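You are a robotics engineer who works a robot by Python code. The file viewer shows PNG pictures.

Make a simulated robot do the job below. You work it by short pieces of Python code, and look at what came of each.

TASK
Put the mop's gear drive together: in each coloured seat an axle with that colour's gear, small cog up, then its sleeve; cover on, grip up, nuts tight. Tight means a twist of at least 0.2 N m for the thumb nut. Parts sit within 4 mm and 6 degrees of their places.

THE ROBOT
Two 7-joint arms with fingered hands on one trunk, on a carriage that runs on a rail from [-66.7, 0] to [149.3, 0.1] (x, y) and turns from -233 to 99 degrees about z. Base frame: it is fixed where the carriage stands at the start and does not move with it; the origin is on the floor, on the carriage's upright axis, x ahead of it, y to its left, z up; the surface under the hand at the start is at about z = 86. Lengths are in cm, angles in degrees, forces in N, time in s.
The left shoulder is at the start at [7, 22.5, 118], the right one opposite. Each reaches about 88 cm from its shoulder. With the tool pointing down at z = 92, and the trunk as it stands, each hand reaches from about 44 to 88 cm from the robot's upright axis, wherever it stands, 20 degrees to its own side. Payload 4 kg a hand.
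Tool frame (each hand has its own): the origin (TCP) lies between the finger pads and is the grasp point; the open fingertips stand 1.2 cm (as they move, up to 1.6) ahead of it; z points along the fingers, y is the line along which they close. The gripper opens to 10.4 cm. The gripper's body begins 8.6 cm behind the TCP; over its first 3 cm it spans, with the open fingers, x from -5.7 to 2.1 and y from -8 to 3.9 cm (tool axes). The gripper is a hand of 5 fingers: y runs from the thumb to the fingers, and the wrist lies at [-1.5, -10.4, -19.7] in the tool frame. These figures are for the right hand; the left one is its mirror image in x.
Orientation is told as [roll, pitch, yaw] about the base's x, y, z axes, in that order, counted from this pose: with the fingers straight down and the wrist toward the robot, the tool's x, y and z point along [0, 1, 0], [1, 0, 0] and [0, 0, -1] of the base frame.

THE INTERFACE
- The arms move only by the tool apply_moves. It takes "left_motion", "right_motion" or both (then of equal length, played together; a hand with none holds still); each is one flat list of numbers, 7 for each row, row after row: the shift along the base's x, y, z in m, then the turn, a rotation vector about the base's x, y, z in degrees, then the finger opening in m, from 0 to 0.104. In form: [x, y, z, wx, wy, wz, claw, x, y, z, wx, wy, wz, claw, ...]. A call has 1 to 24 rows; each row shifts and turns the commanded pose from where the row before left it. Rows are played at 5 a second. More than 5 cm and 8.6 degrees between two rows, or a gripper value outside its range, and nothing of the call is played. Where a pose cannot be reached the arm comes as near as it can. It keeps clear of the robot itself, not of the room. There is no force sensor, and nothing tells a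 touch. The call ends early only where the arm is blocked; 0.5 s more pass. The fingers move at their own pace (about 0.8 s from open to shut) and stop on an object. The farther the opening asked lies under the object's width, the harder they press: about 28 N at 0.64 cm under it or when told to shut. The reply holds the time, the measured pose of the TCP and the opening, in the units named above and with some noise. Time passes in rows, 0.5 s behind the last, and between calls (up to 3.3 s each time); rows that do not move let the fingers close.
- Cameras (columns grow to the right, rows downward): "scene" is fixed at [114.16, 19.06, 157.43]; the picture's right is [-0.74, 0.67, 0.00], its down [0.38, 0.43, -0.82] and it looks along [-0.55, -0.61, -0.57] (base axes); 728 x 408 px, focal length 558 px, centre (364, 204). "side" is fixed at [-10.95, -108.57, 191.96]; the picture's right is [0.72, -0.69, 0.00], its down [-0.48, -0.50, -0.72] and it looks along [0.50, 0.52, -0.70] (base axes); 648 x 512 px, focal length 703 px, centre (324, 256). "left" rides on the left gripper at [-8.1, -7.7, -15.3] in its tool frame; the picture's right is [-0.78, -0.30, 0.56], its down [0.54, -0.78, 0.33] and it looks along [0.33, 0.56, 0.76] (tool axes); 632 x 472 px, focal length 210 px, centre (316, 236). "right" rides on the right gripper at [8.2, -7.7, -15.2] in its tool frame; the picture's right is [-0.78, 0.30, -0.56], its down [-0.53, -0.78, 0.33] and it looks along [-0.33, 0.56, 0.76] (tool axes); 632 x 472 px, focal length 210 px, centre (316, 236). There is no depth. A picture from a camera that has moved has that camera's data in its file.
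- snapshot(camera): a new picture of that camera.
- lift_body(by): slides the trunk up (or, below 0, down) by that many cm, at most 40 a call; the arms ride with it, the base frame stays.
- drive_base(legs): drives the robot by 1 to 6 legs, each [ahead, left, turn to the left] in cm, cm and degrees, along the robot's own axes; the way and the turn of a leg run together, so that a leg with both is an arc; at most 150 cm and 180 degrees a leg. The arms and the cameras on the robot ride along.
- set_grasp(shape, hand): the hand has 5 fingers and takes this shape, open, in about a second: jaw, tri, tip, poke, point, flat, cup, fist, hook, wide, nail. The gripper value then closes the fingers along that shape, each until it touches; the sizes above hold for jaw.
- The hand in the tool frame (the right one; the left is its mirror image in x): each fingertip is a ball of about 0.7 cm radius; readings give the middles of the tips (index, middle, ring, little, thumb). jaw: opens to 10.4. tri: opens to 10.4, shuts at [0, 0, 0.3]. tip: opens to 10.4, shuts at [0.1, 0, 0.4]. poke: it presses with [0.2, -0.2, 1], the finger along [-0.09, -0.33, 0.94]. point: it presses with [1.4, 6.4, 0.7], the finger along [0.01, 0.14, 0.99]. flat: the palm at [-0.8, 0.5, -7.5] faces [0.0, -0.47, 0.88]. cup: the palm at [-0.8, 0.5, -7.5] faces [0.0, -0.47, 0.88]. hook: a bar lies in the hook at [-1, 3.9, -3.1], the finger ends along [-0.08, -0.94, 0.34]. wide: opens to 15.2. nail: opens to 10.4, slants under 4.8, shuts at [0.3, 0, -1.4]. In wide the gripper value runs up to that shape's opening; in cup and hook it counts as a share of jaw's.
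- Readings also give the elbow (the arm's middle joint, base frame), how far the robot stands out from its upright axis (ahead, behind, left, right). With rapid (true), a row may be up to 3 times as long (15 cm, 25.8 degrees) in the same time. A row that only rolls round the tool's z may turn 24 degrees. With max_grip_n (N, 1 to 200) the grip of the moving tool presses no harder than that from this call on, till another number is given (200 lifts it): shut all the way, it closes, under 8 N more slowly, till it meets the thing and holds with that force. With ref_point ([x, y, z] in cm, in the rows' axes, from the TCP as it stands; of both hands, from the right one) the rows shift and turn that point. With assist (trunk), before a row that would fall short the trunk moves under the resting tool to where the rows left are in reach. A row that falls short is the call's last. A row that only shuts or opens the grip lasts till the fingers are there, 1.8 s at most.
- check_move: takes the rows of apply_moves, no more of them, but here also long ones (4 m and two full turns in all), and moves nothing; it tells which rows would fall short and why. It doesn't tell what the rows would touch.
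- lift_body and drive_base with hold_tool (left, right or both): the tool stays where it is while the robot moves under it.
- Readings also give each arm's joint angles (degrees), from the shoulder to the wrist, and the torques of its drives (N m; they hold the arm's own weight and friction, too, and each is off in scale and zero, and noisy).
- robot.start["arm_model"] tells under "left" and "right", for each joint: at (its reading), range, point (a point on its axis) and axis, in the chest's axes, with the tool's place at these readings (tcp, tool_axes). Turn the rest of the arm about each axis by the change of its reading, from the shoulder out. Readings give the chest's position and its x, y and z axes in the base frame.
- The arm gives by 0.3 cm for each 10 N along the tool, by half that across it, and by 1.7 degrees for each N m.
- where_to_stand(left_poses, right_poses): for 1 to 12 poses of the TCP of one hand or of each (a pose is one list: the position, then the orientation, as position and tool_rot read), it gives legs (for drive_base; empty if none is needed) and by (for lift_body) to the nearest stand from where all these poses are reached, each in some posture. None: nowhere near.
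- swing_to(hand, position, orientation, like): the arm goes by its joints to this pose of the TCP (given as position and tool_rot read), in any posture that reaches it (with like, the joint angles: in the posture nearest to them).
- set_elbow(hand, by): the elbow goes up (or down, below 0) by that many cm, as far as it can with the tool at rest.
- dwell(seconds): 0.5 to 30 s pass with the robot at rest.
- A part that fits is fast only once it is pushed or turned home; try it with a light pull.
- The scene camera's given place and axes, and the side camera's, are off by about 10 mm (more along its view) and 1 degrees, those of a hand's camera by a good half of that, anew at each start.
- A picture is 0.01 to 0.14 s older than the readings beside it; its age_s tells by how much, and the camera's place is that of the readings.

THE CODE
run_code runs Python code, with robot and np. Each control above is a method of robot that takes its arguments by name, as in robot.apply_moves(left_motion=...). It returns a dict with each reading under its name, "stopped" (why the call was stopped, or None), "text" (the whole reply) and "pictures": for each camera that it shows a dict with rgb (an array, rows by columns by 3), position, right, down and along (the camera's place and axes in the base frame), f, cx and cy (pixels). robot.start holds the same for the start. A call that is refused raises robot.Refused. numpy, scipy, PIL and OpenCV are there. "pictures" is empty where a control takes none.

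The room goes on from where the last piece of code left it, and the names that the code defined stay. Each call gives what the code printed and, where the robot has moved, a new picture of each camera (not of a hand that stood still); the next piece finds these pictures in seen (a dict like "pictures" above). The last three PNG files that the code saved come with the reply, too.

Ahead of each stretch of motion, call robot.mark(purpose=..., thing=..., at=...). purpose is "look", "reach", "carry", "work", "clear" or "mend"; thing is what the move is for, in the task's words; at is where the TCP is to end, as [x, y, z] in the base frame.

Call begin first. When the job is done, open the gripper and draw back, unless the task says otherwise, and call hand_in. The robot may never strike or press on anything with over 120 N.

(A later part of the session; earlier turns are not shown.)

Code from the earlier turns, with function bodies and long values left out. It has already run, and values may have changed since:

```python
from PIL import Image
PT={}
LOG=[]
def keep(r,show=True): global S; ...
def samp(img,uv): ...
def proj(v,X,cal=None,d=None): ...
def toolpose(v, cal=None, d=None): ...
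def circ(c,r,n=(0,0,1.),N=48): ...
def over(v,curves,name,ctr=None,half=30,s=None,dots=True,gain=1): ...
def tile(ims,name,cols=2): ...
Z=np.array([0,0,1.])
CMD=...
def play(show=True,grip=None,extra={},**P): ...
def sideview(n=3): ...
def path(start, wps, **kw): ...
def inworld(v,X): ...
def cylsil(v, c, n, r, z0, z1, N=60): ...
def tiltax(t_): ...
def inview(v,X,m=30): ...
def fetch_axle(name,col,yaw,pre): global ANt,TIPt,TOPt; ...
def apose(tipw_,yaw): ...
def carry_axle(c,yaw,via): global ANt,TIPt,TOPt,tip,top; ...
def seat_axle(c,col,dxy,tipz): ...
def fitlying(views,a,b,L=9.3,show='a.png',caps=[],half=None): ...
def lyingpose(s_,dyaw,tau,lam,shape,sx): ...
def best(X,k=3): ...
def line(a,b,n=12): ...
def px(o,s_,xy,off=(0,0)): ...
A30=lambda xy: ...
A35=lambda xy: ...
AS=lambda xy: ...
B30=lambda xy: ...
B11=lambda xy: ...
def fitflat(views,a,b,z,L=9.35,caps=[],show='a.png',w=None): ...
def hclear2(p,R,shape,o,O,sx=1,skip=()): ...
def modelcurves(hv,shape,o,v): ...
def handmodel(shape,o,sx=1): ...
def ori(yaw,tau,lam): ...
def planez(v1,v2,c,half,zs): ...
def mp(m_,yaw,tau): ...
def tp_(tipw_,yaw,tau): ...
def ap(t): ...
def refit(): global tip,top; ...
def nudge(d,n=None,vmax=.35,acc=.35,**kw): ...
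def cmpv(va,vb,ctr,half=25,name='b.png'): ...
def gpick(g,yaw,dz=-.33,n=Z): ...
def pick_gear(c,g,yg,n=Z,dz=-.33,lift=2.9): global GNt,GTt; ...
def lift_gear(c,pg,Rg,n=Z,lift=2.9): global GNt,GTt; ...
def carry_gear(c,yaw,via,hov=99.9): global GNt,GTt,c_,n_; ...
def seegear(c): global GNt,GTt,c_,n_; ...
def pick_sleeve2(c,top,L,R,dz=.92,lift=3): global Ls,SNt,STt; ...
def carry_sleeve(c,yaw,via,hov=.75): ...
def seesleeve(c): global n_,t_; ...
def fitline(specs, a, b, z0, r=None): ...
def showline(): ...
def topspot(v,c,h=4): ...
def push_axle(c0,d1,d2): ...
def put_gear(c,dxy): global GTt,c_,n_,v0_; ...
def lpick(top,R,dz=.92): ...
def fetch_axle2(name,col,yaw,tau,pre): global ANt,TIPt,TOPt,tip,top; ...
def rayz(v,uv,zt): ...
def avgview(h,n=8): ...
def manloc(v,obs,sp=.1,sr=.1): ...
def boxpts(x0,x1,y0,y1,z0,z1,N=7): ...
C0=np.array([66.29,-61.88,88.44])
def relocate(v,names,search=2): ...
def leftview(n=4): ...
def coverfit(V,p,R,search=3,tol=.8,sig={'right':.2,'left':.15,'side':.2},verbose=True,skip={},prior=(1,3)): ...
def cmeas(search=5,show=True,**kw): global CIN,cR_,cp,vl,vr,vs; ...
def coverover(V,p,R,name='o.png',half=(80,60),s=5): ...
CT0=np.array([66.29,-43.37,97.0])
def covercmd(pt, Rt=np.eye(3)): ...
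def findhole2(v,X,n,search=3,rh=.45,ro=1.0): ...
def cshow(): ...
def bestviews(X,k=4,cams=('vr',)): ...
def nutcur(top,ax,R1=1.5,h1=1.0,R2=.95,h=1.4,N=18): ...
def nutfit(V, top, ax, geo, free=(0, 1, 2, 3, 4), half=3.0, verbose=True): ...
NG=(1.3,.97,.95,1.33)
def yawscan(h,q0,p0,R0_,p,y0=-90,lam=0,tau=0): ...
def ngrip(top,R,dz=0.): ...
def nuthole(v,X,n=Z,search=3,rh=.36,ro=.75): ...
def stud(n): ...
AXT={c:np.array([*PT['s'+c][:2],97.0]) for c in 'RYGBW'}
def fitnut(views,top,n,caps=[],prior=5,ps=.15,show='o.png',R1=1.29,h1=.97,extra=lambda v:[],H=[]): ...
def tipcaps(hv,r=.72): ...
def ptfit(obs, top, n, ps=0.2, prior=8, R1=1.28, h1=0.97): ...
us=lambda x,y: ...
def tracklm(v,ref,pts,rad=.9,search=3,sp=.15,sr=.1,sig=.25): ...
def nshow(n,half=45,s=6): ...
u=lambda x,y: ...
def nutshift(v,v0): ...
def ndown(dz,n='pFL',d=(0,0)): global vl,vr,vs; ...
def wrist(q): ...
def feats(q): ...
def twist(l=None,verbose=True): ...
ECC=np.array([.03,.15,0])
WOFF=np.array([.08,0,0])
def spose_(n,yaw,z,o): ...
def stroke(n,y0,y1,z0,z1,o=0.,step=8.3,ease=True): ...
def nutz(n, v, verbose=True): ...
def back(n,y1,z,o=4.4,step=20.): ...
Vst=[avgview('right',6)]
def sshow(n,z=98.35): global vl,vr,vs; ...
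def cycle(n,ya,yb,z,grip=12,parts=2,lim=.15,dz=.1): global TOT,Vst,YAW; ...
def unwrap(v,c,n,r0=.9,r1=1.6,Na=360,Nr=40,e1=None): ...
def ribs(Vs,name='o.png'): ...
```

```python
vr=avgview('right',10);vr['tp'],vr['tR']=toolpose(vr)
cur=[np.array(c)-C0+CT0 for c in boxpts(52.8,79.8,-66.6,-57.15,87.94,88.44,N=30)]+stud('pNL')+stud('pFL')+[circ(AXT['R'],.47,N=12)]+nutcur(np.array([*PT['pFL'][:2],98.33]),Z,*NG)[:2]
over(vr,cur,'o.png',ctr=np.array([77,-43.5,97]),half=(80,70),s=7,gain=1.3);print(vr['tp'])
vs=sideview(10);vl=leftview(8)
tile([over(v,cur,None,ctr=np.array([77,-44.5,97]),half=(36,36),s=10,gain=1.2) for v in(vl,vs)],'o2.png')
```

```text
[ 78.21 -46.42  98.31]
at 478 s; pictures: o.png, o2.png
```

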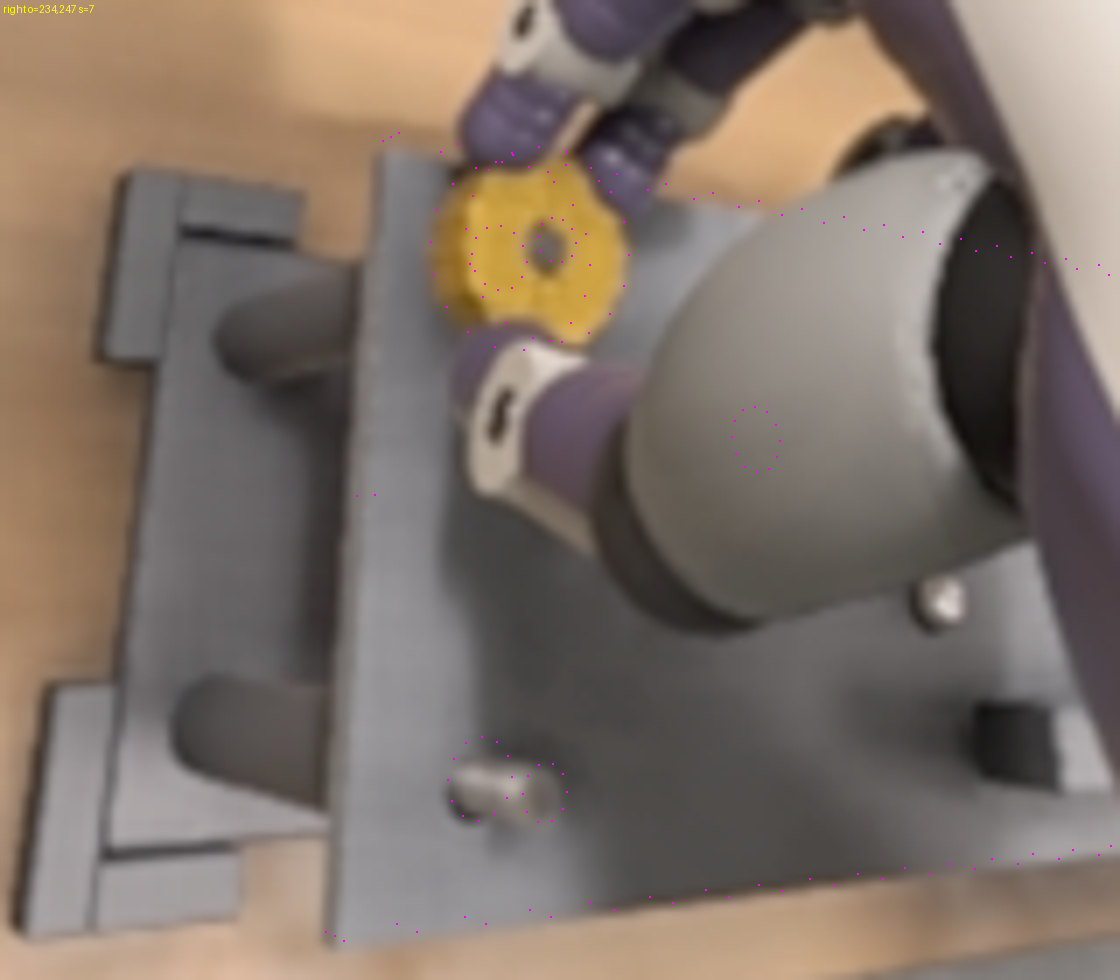

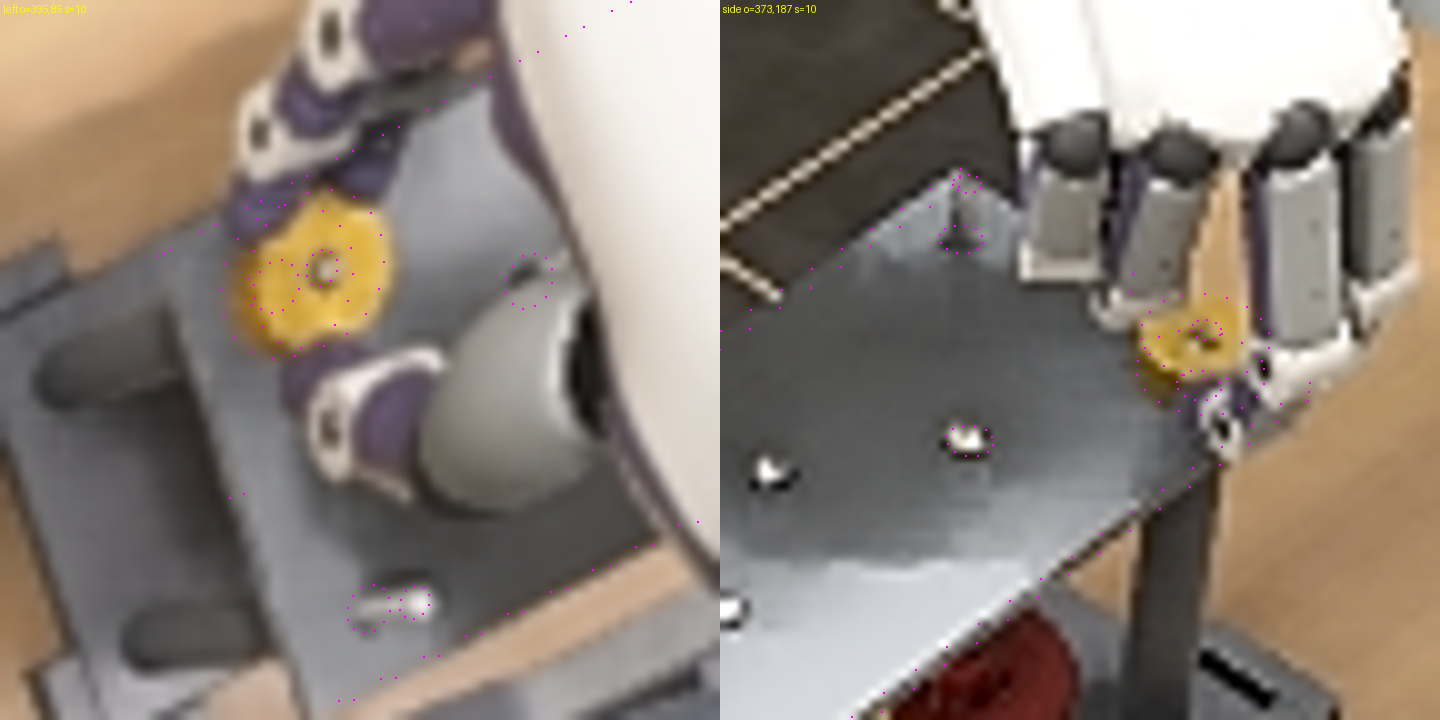

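```python
P=back('pFL',-60,98.35);play(right=P,grip=28,show=False);YAW=-60;twist();Vst=[avgview('right',4)];VLs=[leftview(6)]
for y in(-75,-86.25,-97.5):
    play(right=stroke('pFL',YAW,y,98.35,98.35,step=5),show=False);YAW=y
    print(y,S['right_position'],S['right_tool_rot'],[S['right_fingertips'][i] for i in(0,1,4)],end=' ');m,f=twist();Vst.append(avgview('right',4));VLs.append(leftview(6))
    if m>.45: break
sshow('pFL');ribs(Vst,'o2.png')
def lribs(VLs,n,name='o3.png',z=98.33):
    rows=[unwrap(v,np.array([*PT[n][:2],z]),Z) for v in VLs];im=Image.fromarray(np.clip(np.concatenate(rows),0,255).astype(np.uint8));im.resize((360*4,im.height*4),Image.BICUBIC).save(name)
lribs(VLs,'pFL')
```

```text
twist 0.06 Nm, side force (tool) [-0.6 -0.2  0.1] d [-0.03 -0.17  0.02]
-75 [78.1, -46.35, 98.57] [0.6, 0.0, -75.0] [[1.0, 1.31, 0.38], [-0.87, 1.65, 0.42], [-0.48, -1.6, 0.23]] twist 0.13 Nm, side force (tool) [-3.1  0.3  0.1] d [-0.25 -0.74 -0.01]
-86.25 [77.88, -46.46, 98.51] [0.3, -0.2, -86.1] [[0.7, 1.64, 0.4], [-1.1, 1.26, 0.25], [-0.48, -1.6, 0.23]] twist 0.22 Nm, side force (tool) [ 0.6 -0.4  0.2] d [ 0.11 -0.01  0.19]
-97.5 [77.75, -46.51, 99.51] [0.8, -0.8, -98.0] [[0.66, 0.9, 0.31], [-0.91, 0.28, 0.31], [0.52, -0.46, 0.21]] twist -0.07 Nm, side force (tool) [ 4.1 -6.6  3.2] d [ 1.63  1.02 -0.01]
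top 98.98
centre in tool 0.10 -0.00; centre in tool -0.05 0.10; centre in tool 0.15 0.10; centre in tool 0.45 -0.30;
at 486 s; pictures: scene, right, side, o.png, o2.png, o3.png
```

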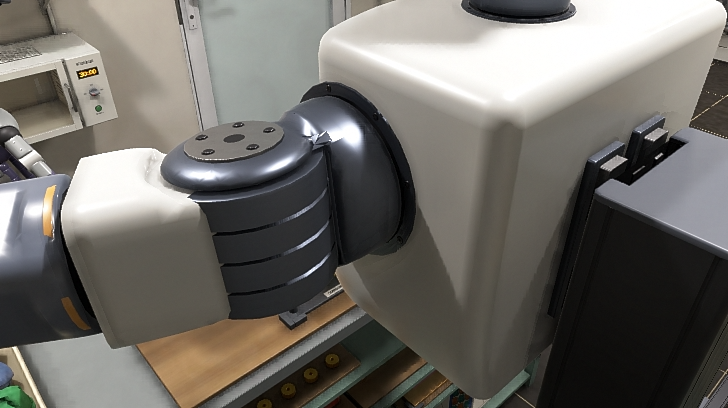

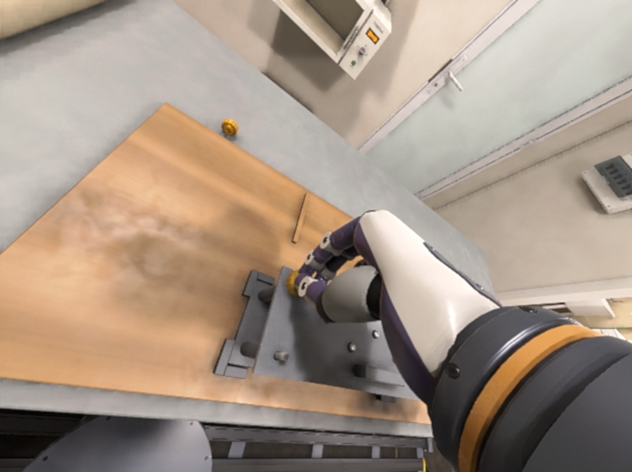

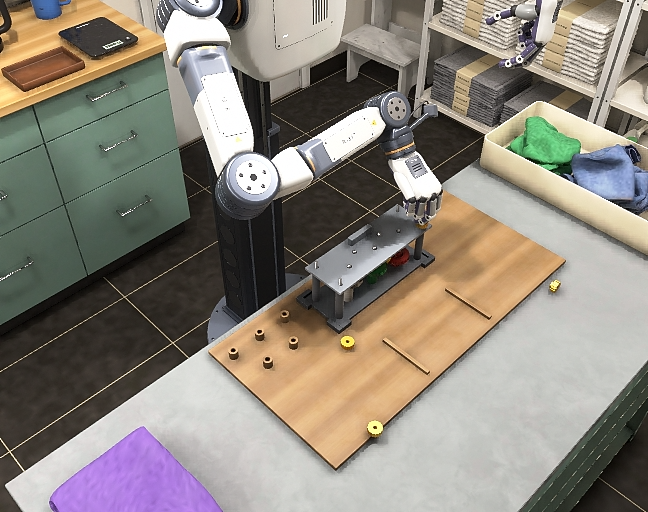

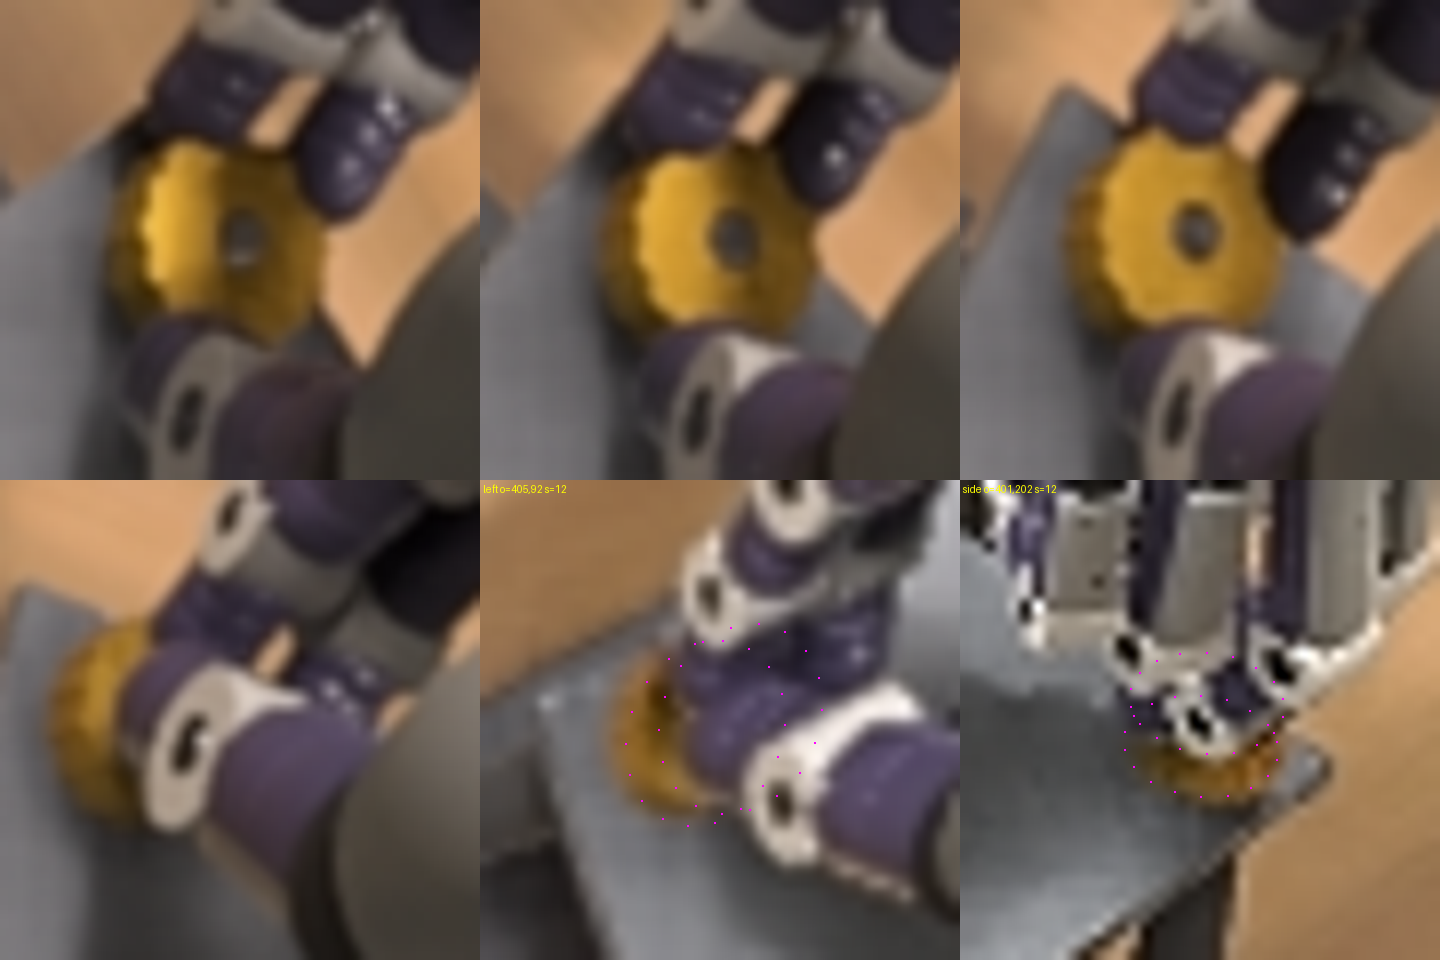

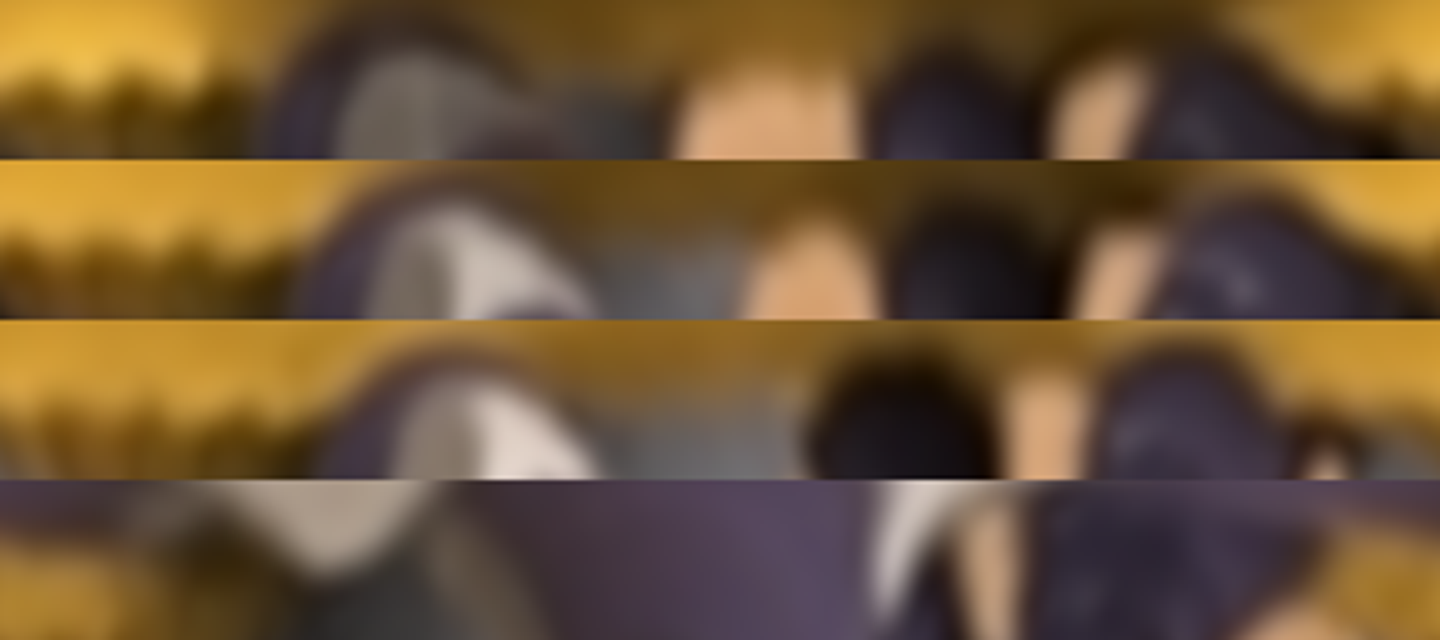

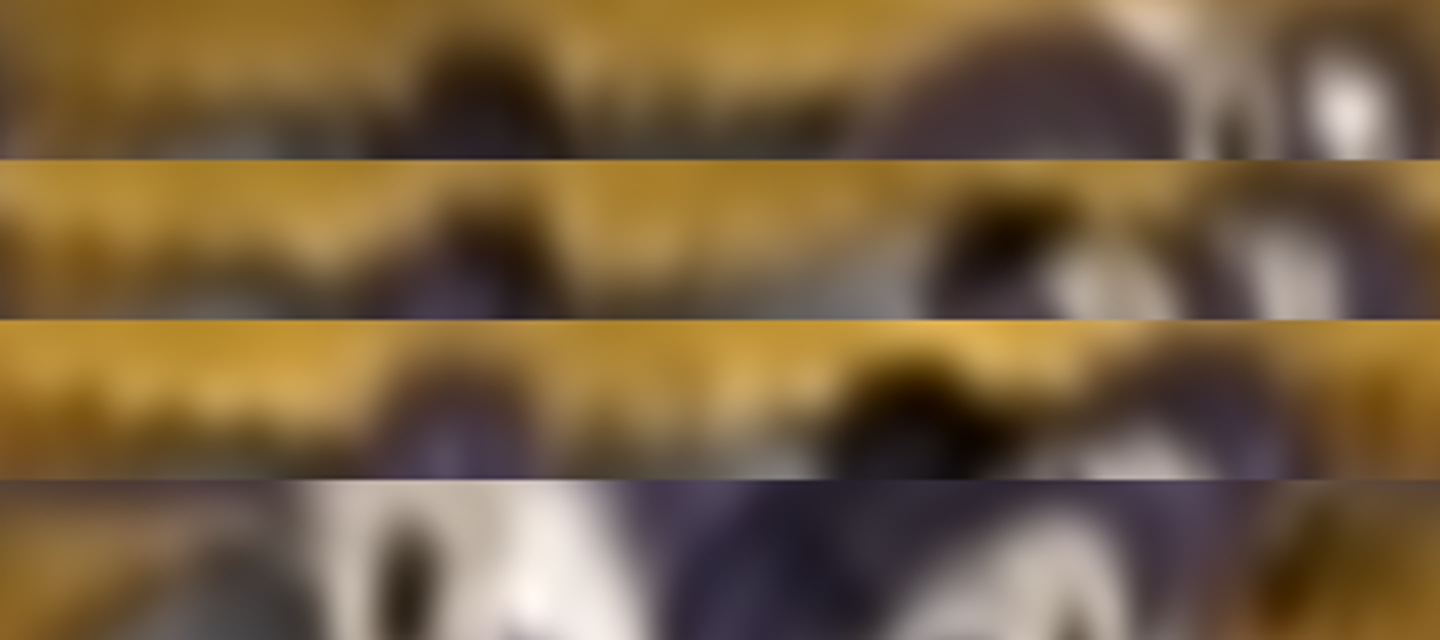

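```python
robot.mark(purpose='mend',thing='nut',at=[78.1,-46.6,98.2])
def spose_(n,yaw,z,o,lam=0.):
    R=ori(yaw,0,lam);return (np.array([*PT[n][:2],z-.35])+WOFF-R@(ECC+[0,0,.35]),R,o)
R_=ori(-40,0,-5);print('thumb z',(R_@[0,-1.7,.3])[2],'finger z',(R_@[0,1.6,.42])[2])
pc,Rc,oc=CMD['right']
P=[(pc+[0,0,.8],Rc,0.),(pc+[0,0,1.5],Rc,0.),(pc+[0,0,1.7],Rc,4.2),(pc+[0,0,1.7],Rc,4.2)]
g=spose_('pFL',-50,98.45,4.2,-5)
P+=path(P[-1],[(g[0]+[0,0,1.2],g[1],None),(g[0],g[1],None)],vmax=.6,wmax=8.3,acc=.4,rnd=.5)
play(right=P,grip=18);twist();YAW=-50
vr=avgview('right',8);vr['tp'],vr['tR']=toolpose(vr);print(vr['tp']);vl=leftview();vs=sideview(6)
tile([over(v,nutcur(np.array([*PT['pFL'][:2],98.33]),Z,*NG)[:2],None,half=h_,s=s_) for v,h_,s_ in((vr,45,6),(vl,30,9),(vs,30,9))],'o.png',cols=3)
```

```text
thumb z -0.4470231720985426 finger z -0.2789525848022801
t 488.7 right pos [ 77.97 -46.55  98.61] err [-0.07 -0.1   0.17] rot [0.4, -5.0, -50.4] rerr [ 0.26 -0.31 -0.37] open 4.08 
  tips [[0.96, 2.84, 0.34], [-0.91, 2.77, 0.48], [-2.61, -0.79, -5.65], [-3.62, -0.85, -6.11], [-0.03, -2.81, 0.29]] 
  q [59.9, 35.6, -92.0, 114.7, 26.1, -54.1, 55.1] tau [14.86, 0.55, 6.2, 2.93, -0.25, 0.3, 0.11]
twist 0.03 Nm, side force (tool) [-0.5  0.   0. ] d [-0.06 -0.1   0.01]
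[ 77.84 -46.59  98.47]
at 489 s; pictures: scene, right, side, o.png
```

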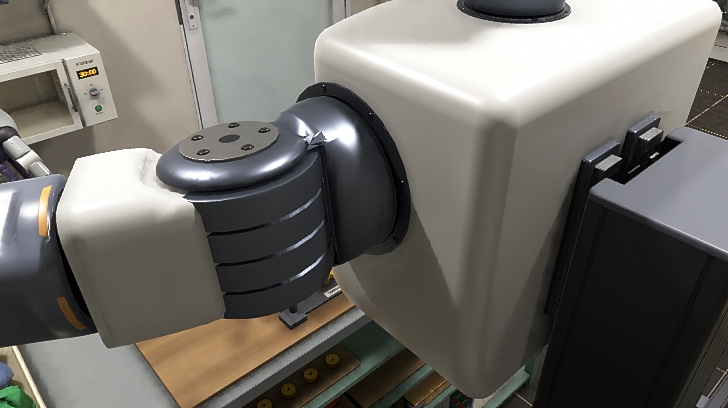

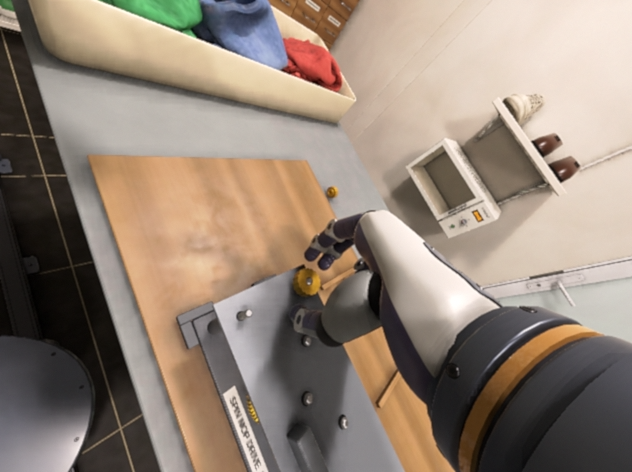

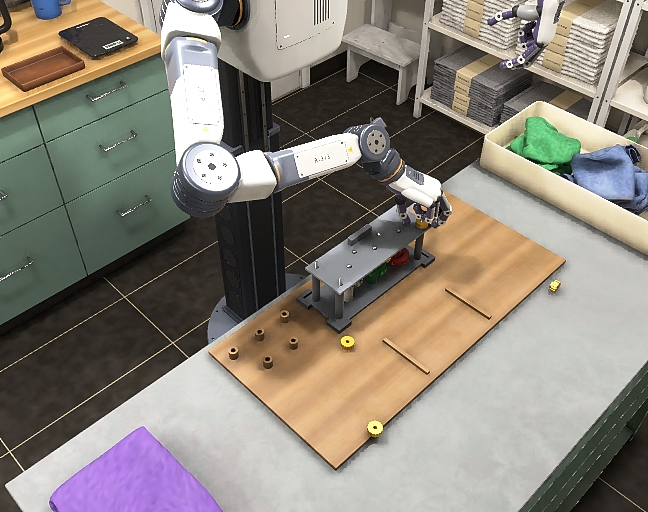

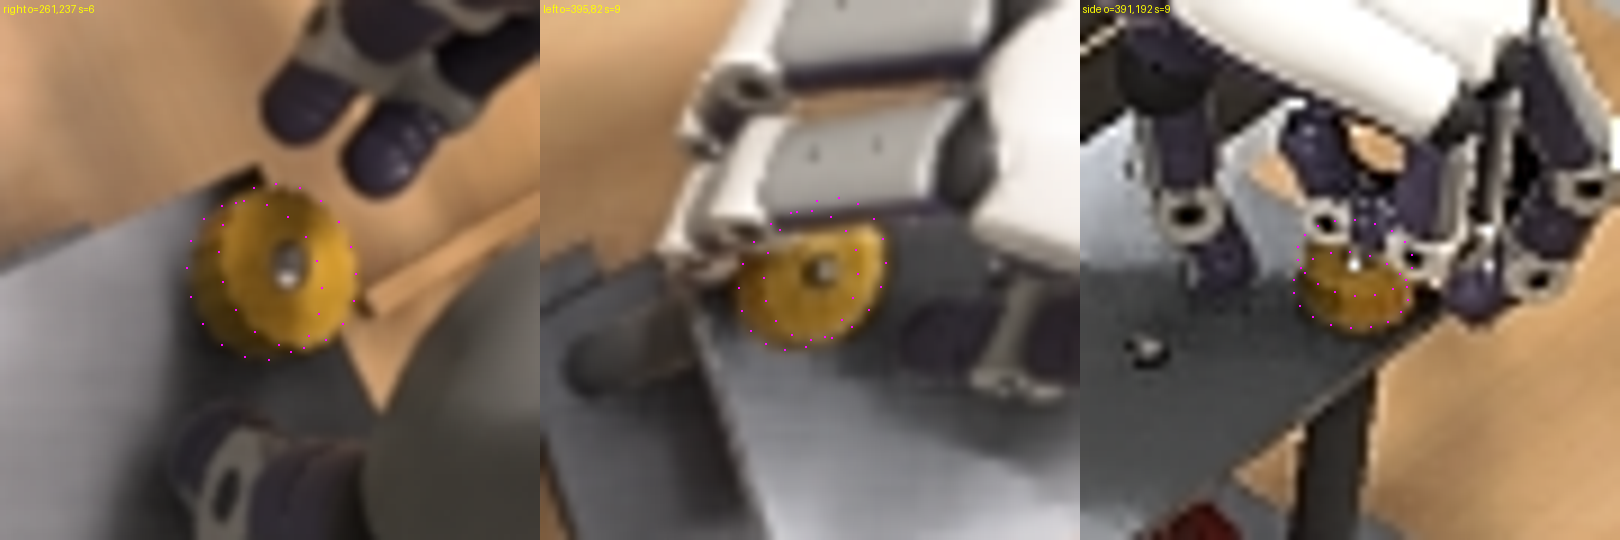

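```python
WOFF=np.array([.24,0,0]);LAM=-3.
def stroke(n,y0,y1,z0,z1,o=0.,step=8.3,ease=True):
    N=int(np.ceil(abs(y1-y0)/step+(1 if ease else 0)));w=np.ones(N)
    if ease: w[0]=w[-1]=.5
    u=np.cumsum(w)/w.sum();return [spose_(n,y0+(y1-y0)*k,z0+(z1-z0)*k,o,LAM) for k in u]
robot.mark(purpose='work',thing='nut',at=[78.1,-46.6,98.2])
g=spose_('pFL',-50,98.15,4.2,LAM)
play(right=[g,g,(g[0],g[1],0.)],grip=18);twist();Vst=[avgview('right',4)];VLs=[leftview(6)]
for y in(-61.25,-72.5,-83.75):
    play(right=stroke('pFL',YAW,y,98.15,98.15,step=5),show=False);YAW=y
    print(y,S['right_position'],S['right_tool_rot'],[S['right_fingertips'][i] for i in(0,1,4)],S['right_joint torques'][:4],end=' ');m,f=twist();Vst.append(avgview('right',4));VLs.append(leftview(6))
    if m>.38 or S['right_position'][2]>98.55: break
sshow('pFL');ribs(Vst,'o2.png');lribs(VLs,'pFL')
```

```text
t 491.4 right pos [ 78.14 -46.72  98.37] err [-0.07 -0.26  0.23] rot [0.1, -3.0, -50.5] rerr [ 0.06 -0.08 -0.49] open 1.75 
  tips [[0.92, 1.57, 0.45], [-0.87, 1.67, 0.37], [-2.49, -0.75, -6.32], [-3.64, -0.7, -6.71], [0.02, -1.66, 0.33]] 
  q [60.8, 34.3, -92.3, 113.7, 28.4, -55.5, 54.3] tau [15.3, 1.22, 5.39, 3.13, 0.05, 0.21, 0.01]
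twist -0.08 Nm, side force (tool) [-0.  -1.5  0.8] d [ 0.23 -0.18 -0.09]
-61.25 [78.15, -46.68, 98.35] [0.4, -3.1, -61.5] [[1.01, 1.27, 0.42], [-0.81, 1.65, 0.41], [-0.17, -1.64, 0.17]] [15.28, 2.31, 6.04, 3.02] twist 0.02 Nm, side force (tool) [-1.5 -1.2  0.7] d [ 0.09 -0.46 -0.06]
-72.5 [78.17, -46.44, 98.44] [0.5, -3.2, -72.4] [[0.89, 1.23, 0.44], [-0.74, 1.73, 0.4], [-0.37, -1.61, 0.14]] [15.38, 1.36, 5.21, 2.74] twist 0.14 Nm, side force (tool) [-2.5 -1.2  0.8] d [ 0.13 -0.7   0.  ]
-83.75 [78.64, -46.55, 98.51] [0.6, -3.5, -84.0] [[0.78, 0.97, 0.08], [-1.1, 1.53, 0.3], [0.92, -0.97, 0.11]] [14.62, 4.23, 5.06, 1.89] twist 0.16 Nm, side force (tool) [-7.3 -1.7  1.4] d [ 0.25 -1.79 -0.18]
top 98.9
centre in tool -0.05 0.10; centre in tool -0.10 0.10; centre in tool -0.20 0.10; centre in tool -0.45 0.05;
at 495 s; pictures: scene, right, side, o.png, o2.png, o3.png
```

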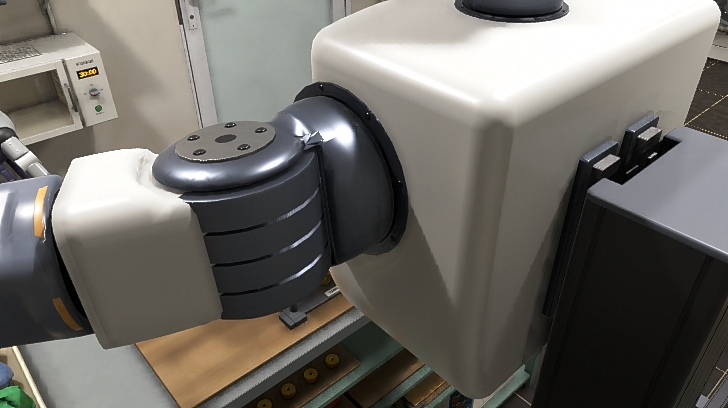

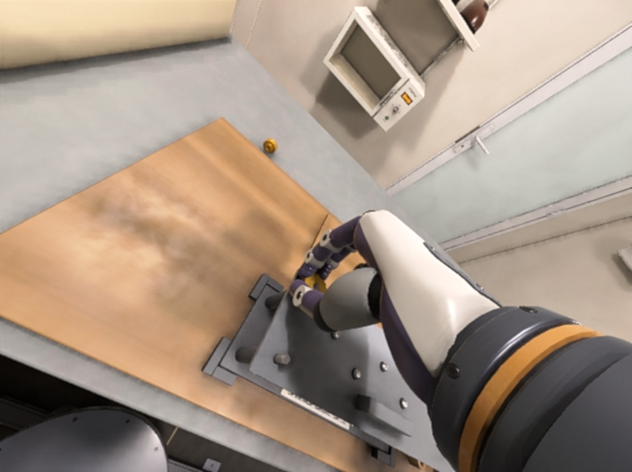

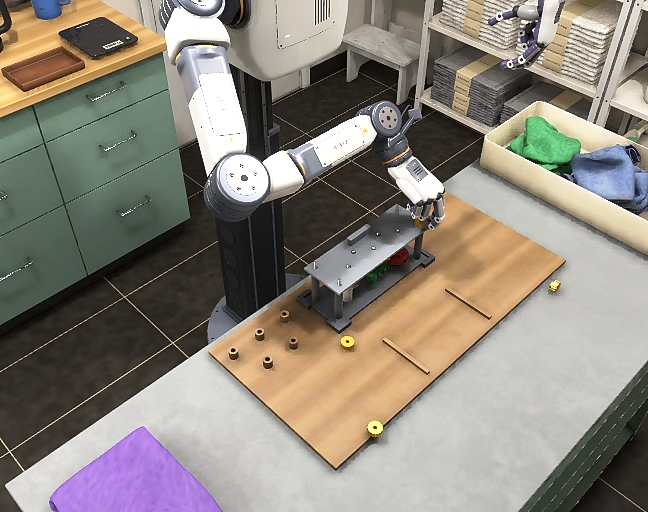

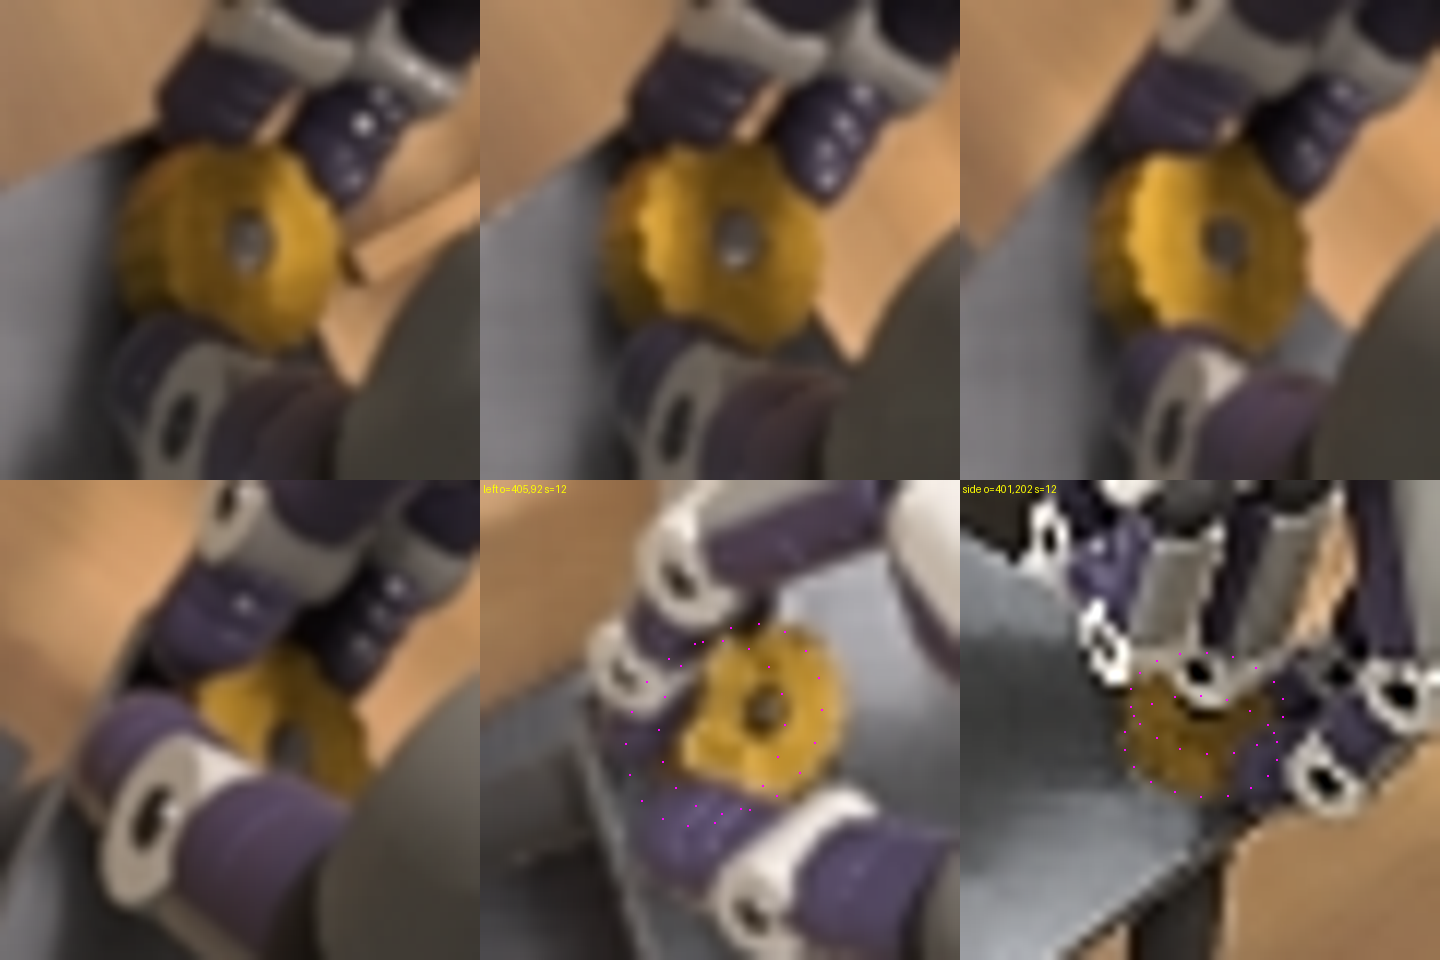

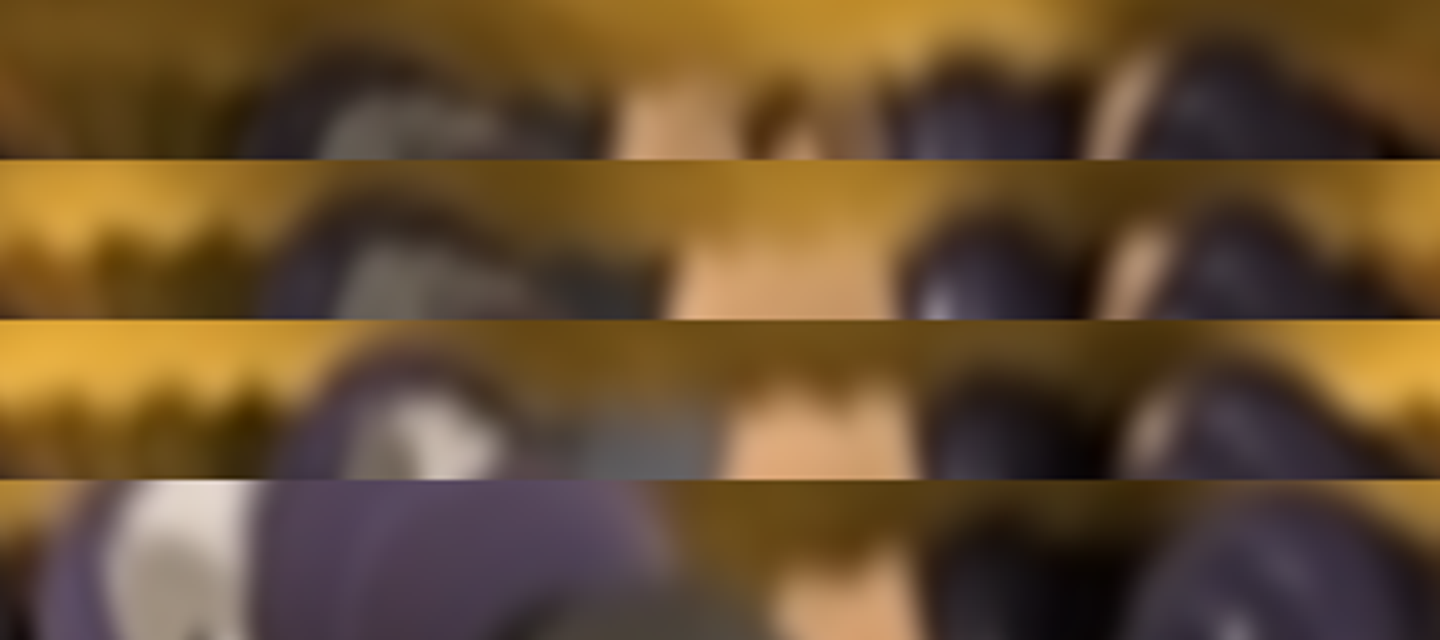

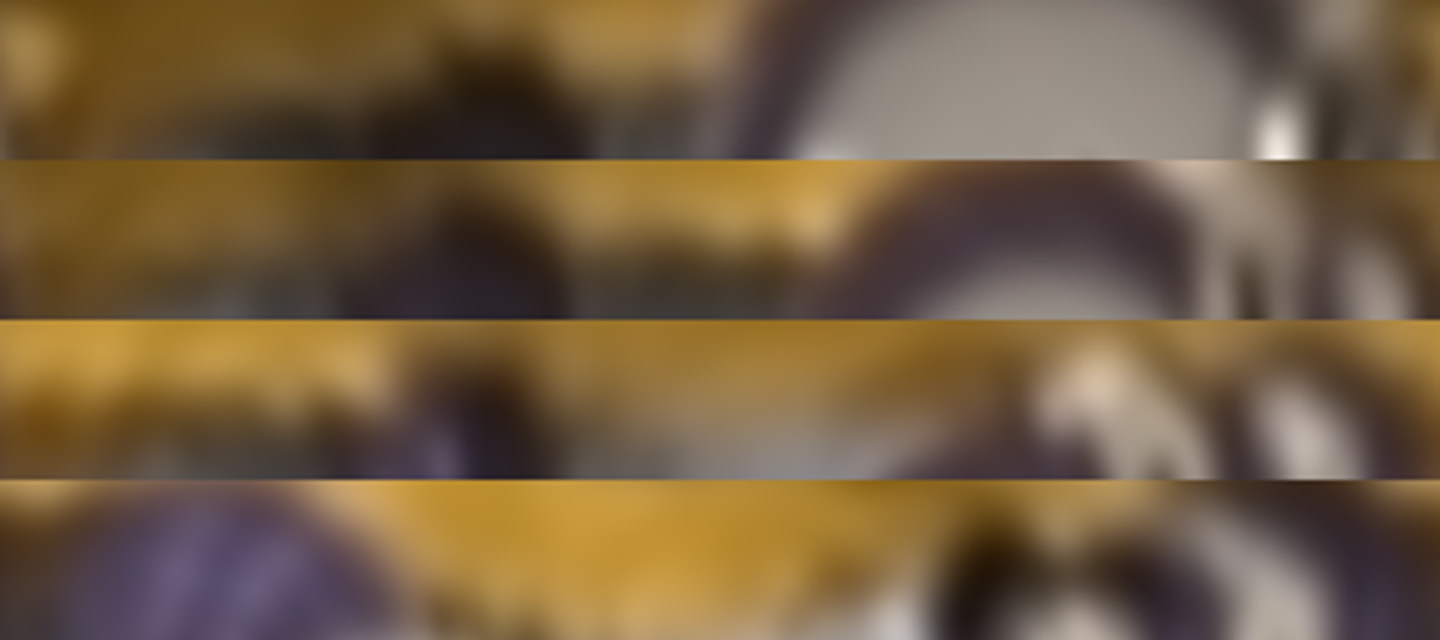

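```python
robot.mark(purpose='mend',thing='nut',at=[78.1,-46.6,98.3])
pc,Rc,oc=CMD['right'];play(right=[(pc,Rc,4.0),(pc+[0,0,.2],Rc,4.0)]);twist()
vr=avgview('right',10);vr['tp'],vr['tR']=toolpose(vr);print(vr['tp']);vl=leftview(8);vs=sideview(10)
cur=[np.array(c)-C0+CT0 for c in boxpts(52.8,79.8,-66.6,-57.15,87.94,88.44,N=30)]+stud('pNL')+stud('pFR')+stud('pNR')+[circ(AXT[c],.47,N=12) for c in 'RYGBW']+nutcur(np.array([*PT['pFL'][:2],98.33]),Z,*NG)[:2]
tile([over(v,cur,None,ctr=c_,half=h_,s=s_,gain=1.2) for v,c_,h_,s_ in((vl,np.array([70,-44,97]),(85,65),5),(vs,np.array([66.3,-43.4,95]),(85,65),5),(vr,np.array([77,-43.5,97]),(85,65),5))],'o.png')
```

```text
t 497.0 right pos [ 78.13 -46.54  98.62] err [-0.16 -0.14  0.28] rot [0.3, -3.2, -84.2] rerr [-0.17 -0.32 -0.43] open 4.06 
  tips [[0.89, 2.72, 0.42], [-0.81, 2.85, 0.4], [-2.44, -0.78, -5.57], [-3.74, -0.8, -6.24], [0.11, -2.85, 0.3]] 
  q [52.5, 25.1, -86.4, 114.3, 14.1, -86.0, 82.5] tau [15.57, -0.98, 5.54, 3.26, -0.34, 0.09, 0.08]
twist -0.02 Nm, side force (tool) [-0.1 -0.3  0.1] d [ 0.06 -0.02 -0.02]
[ 78.21 -46.56  98.55]
at 497 s; pictures: scene, right, side, o.png
```

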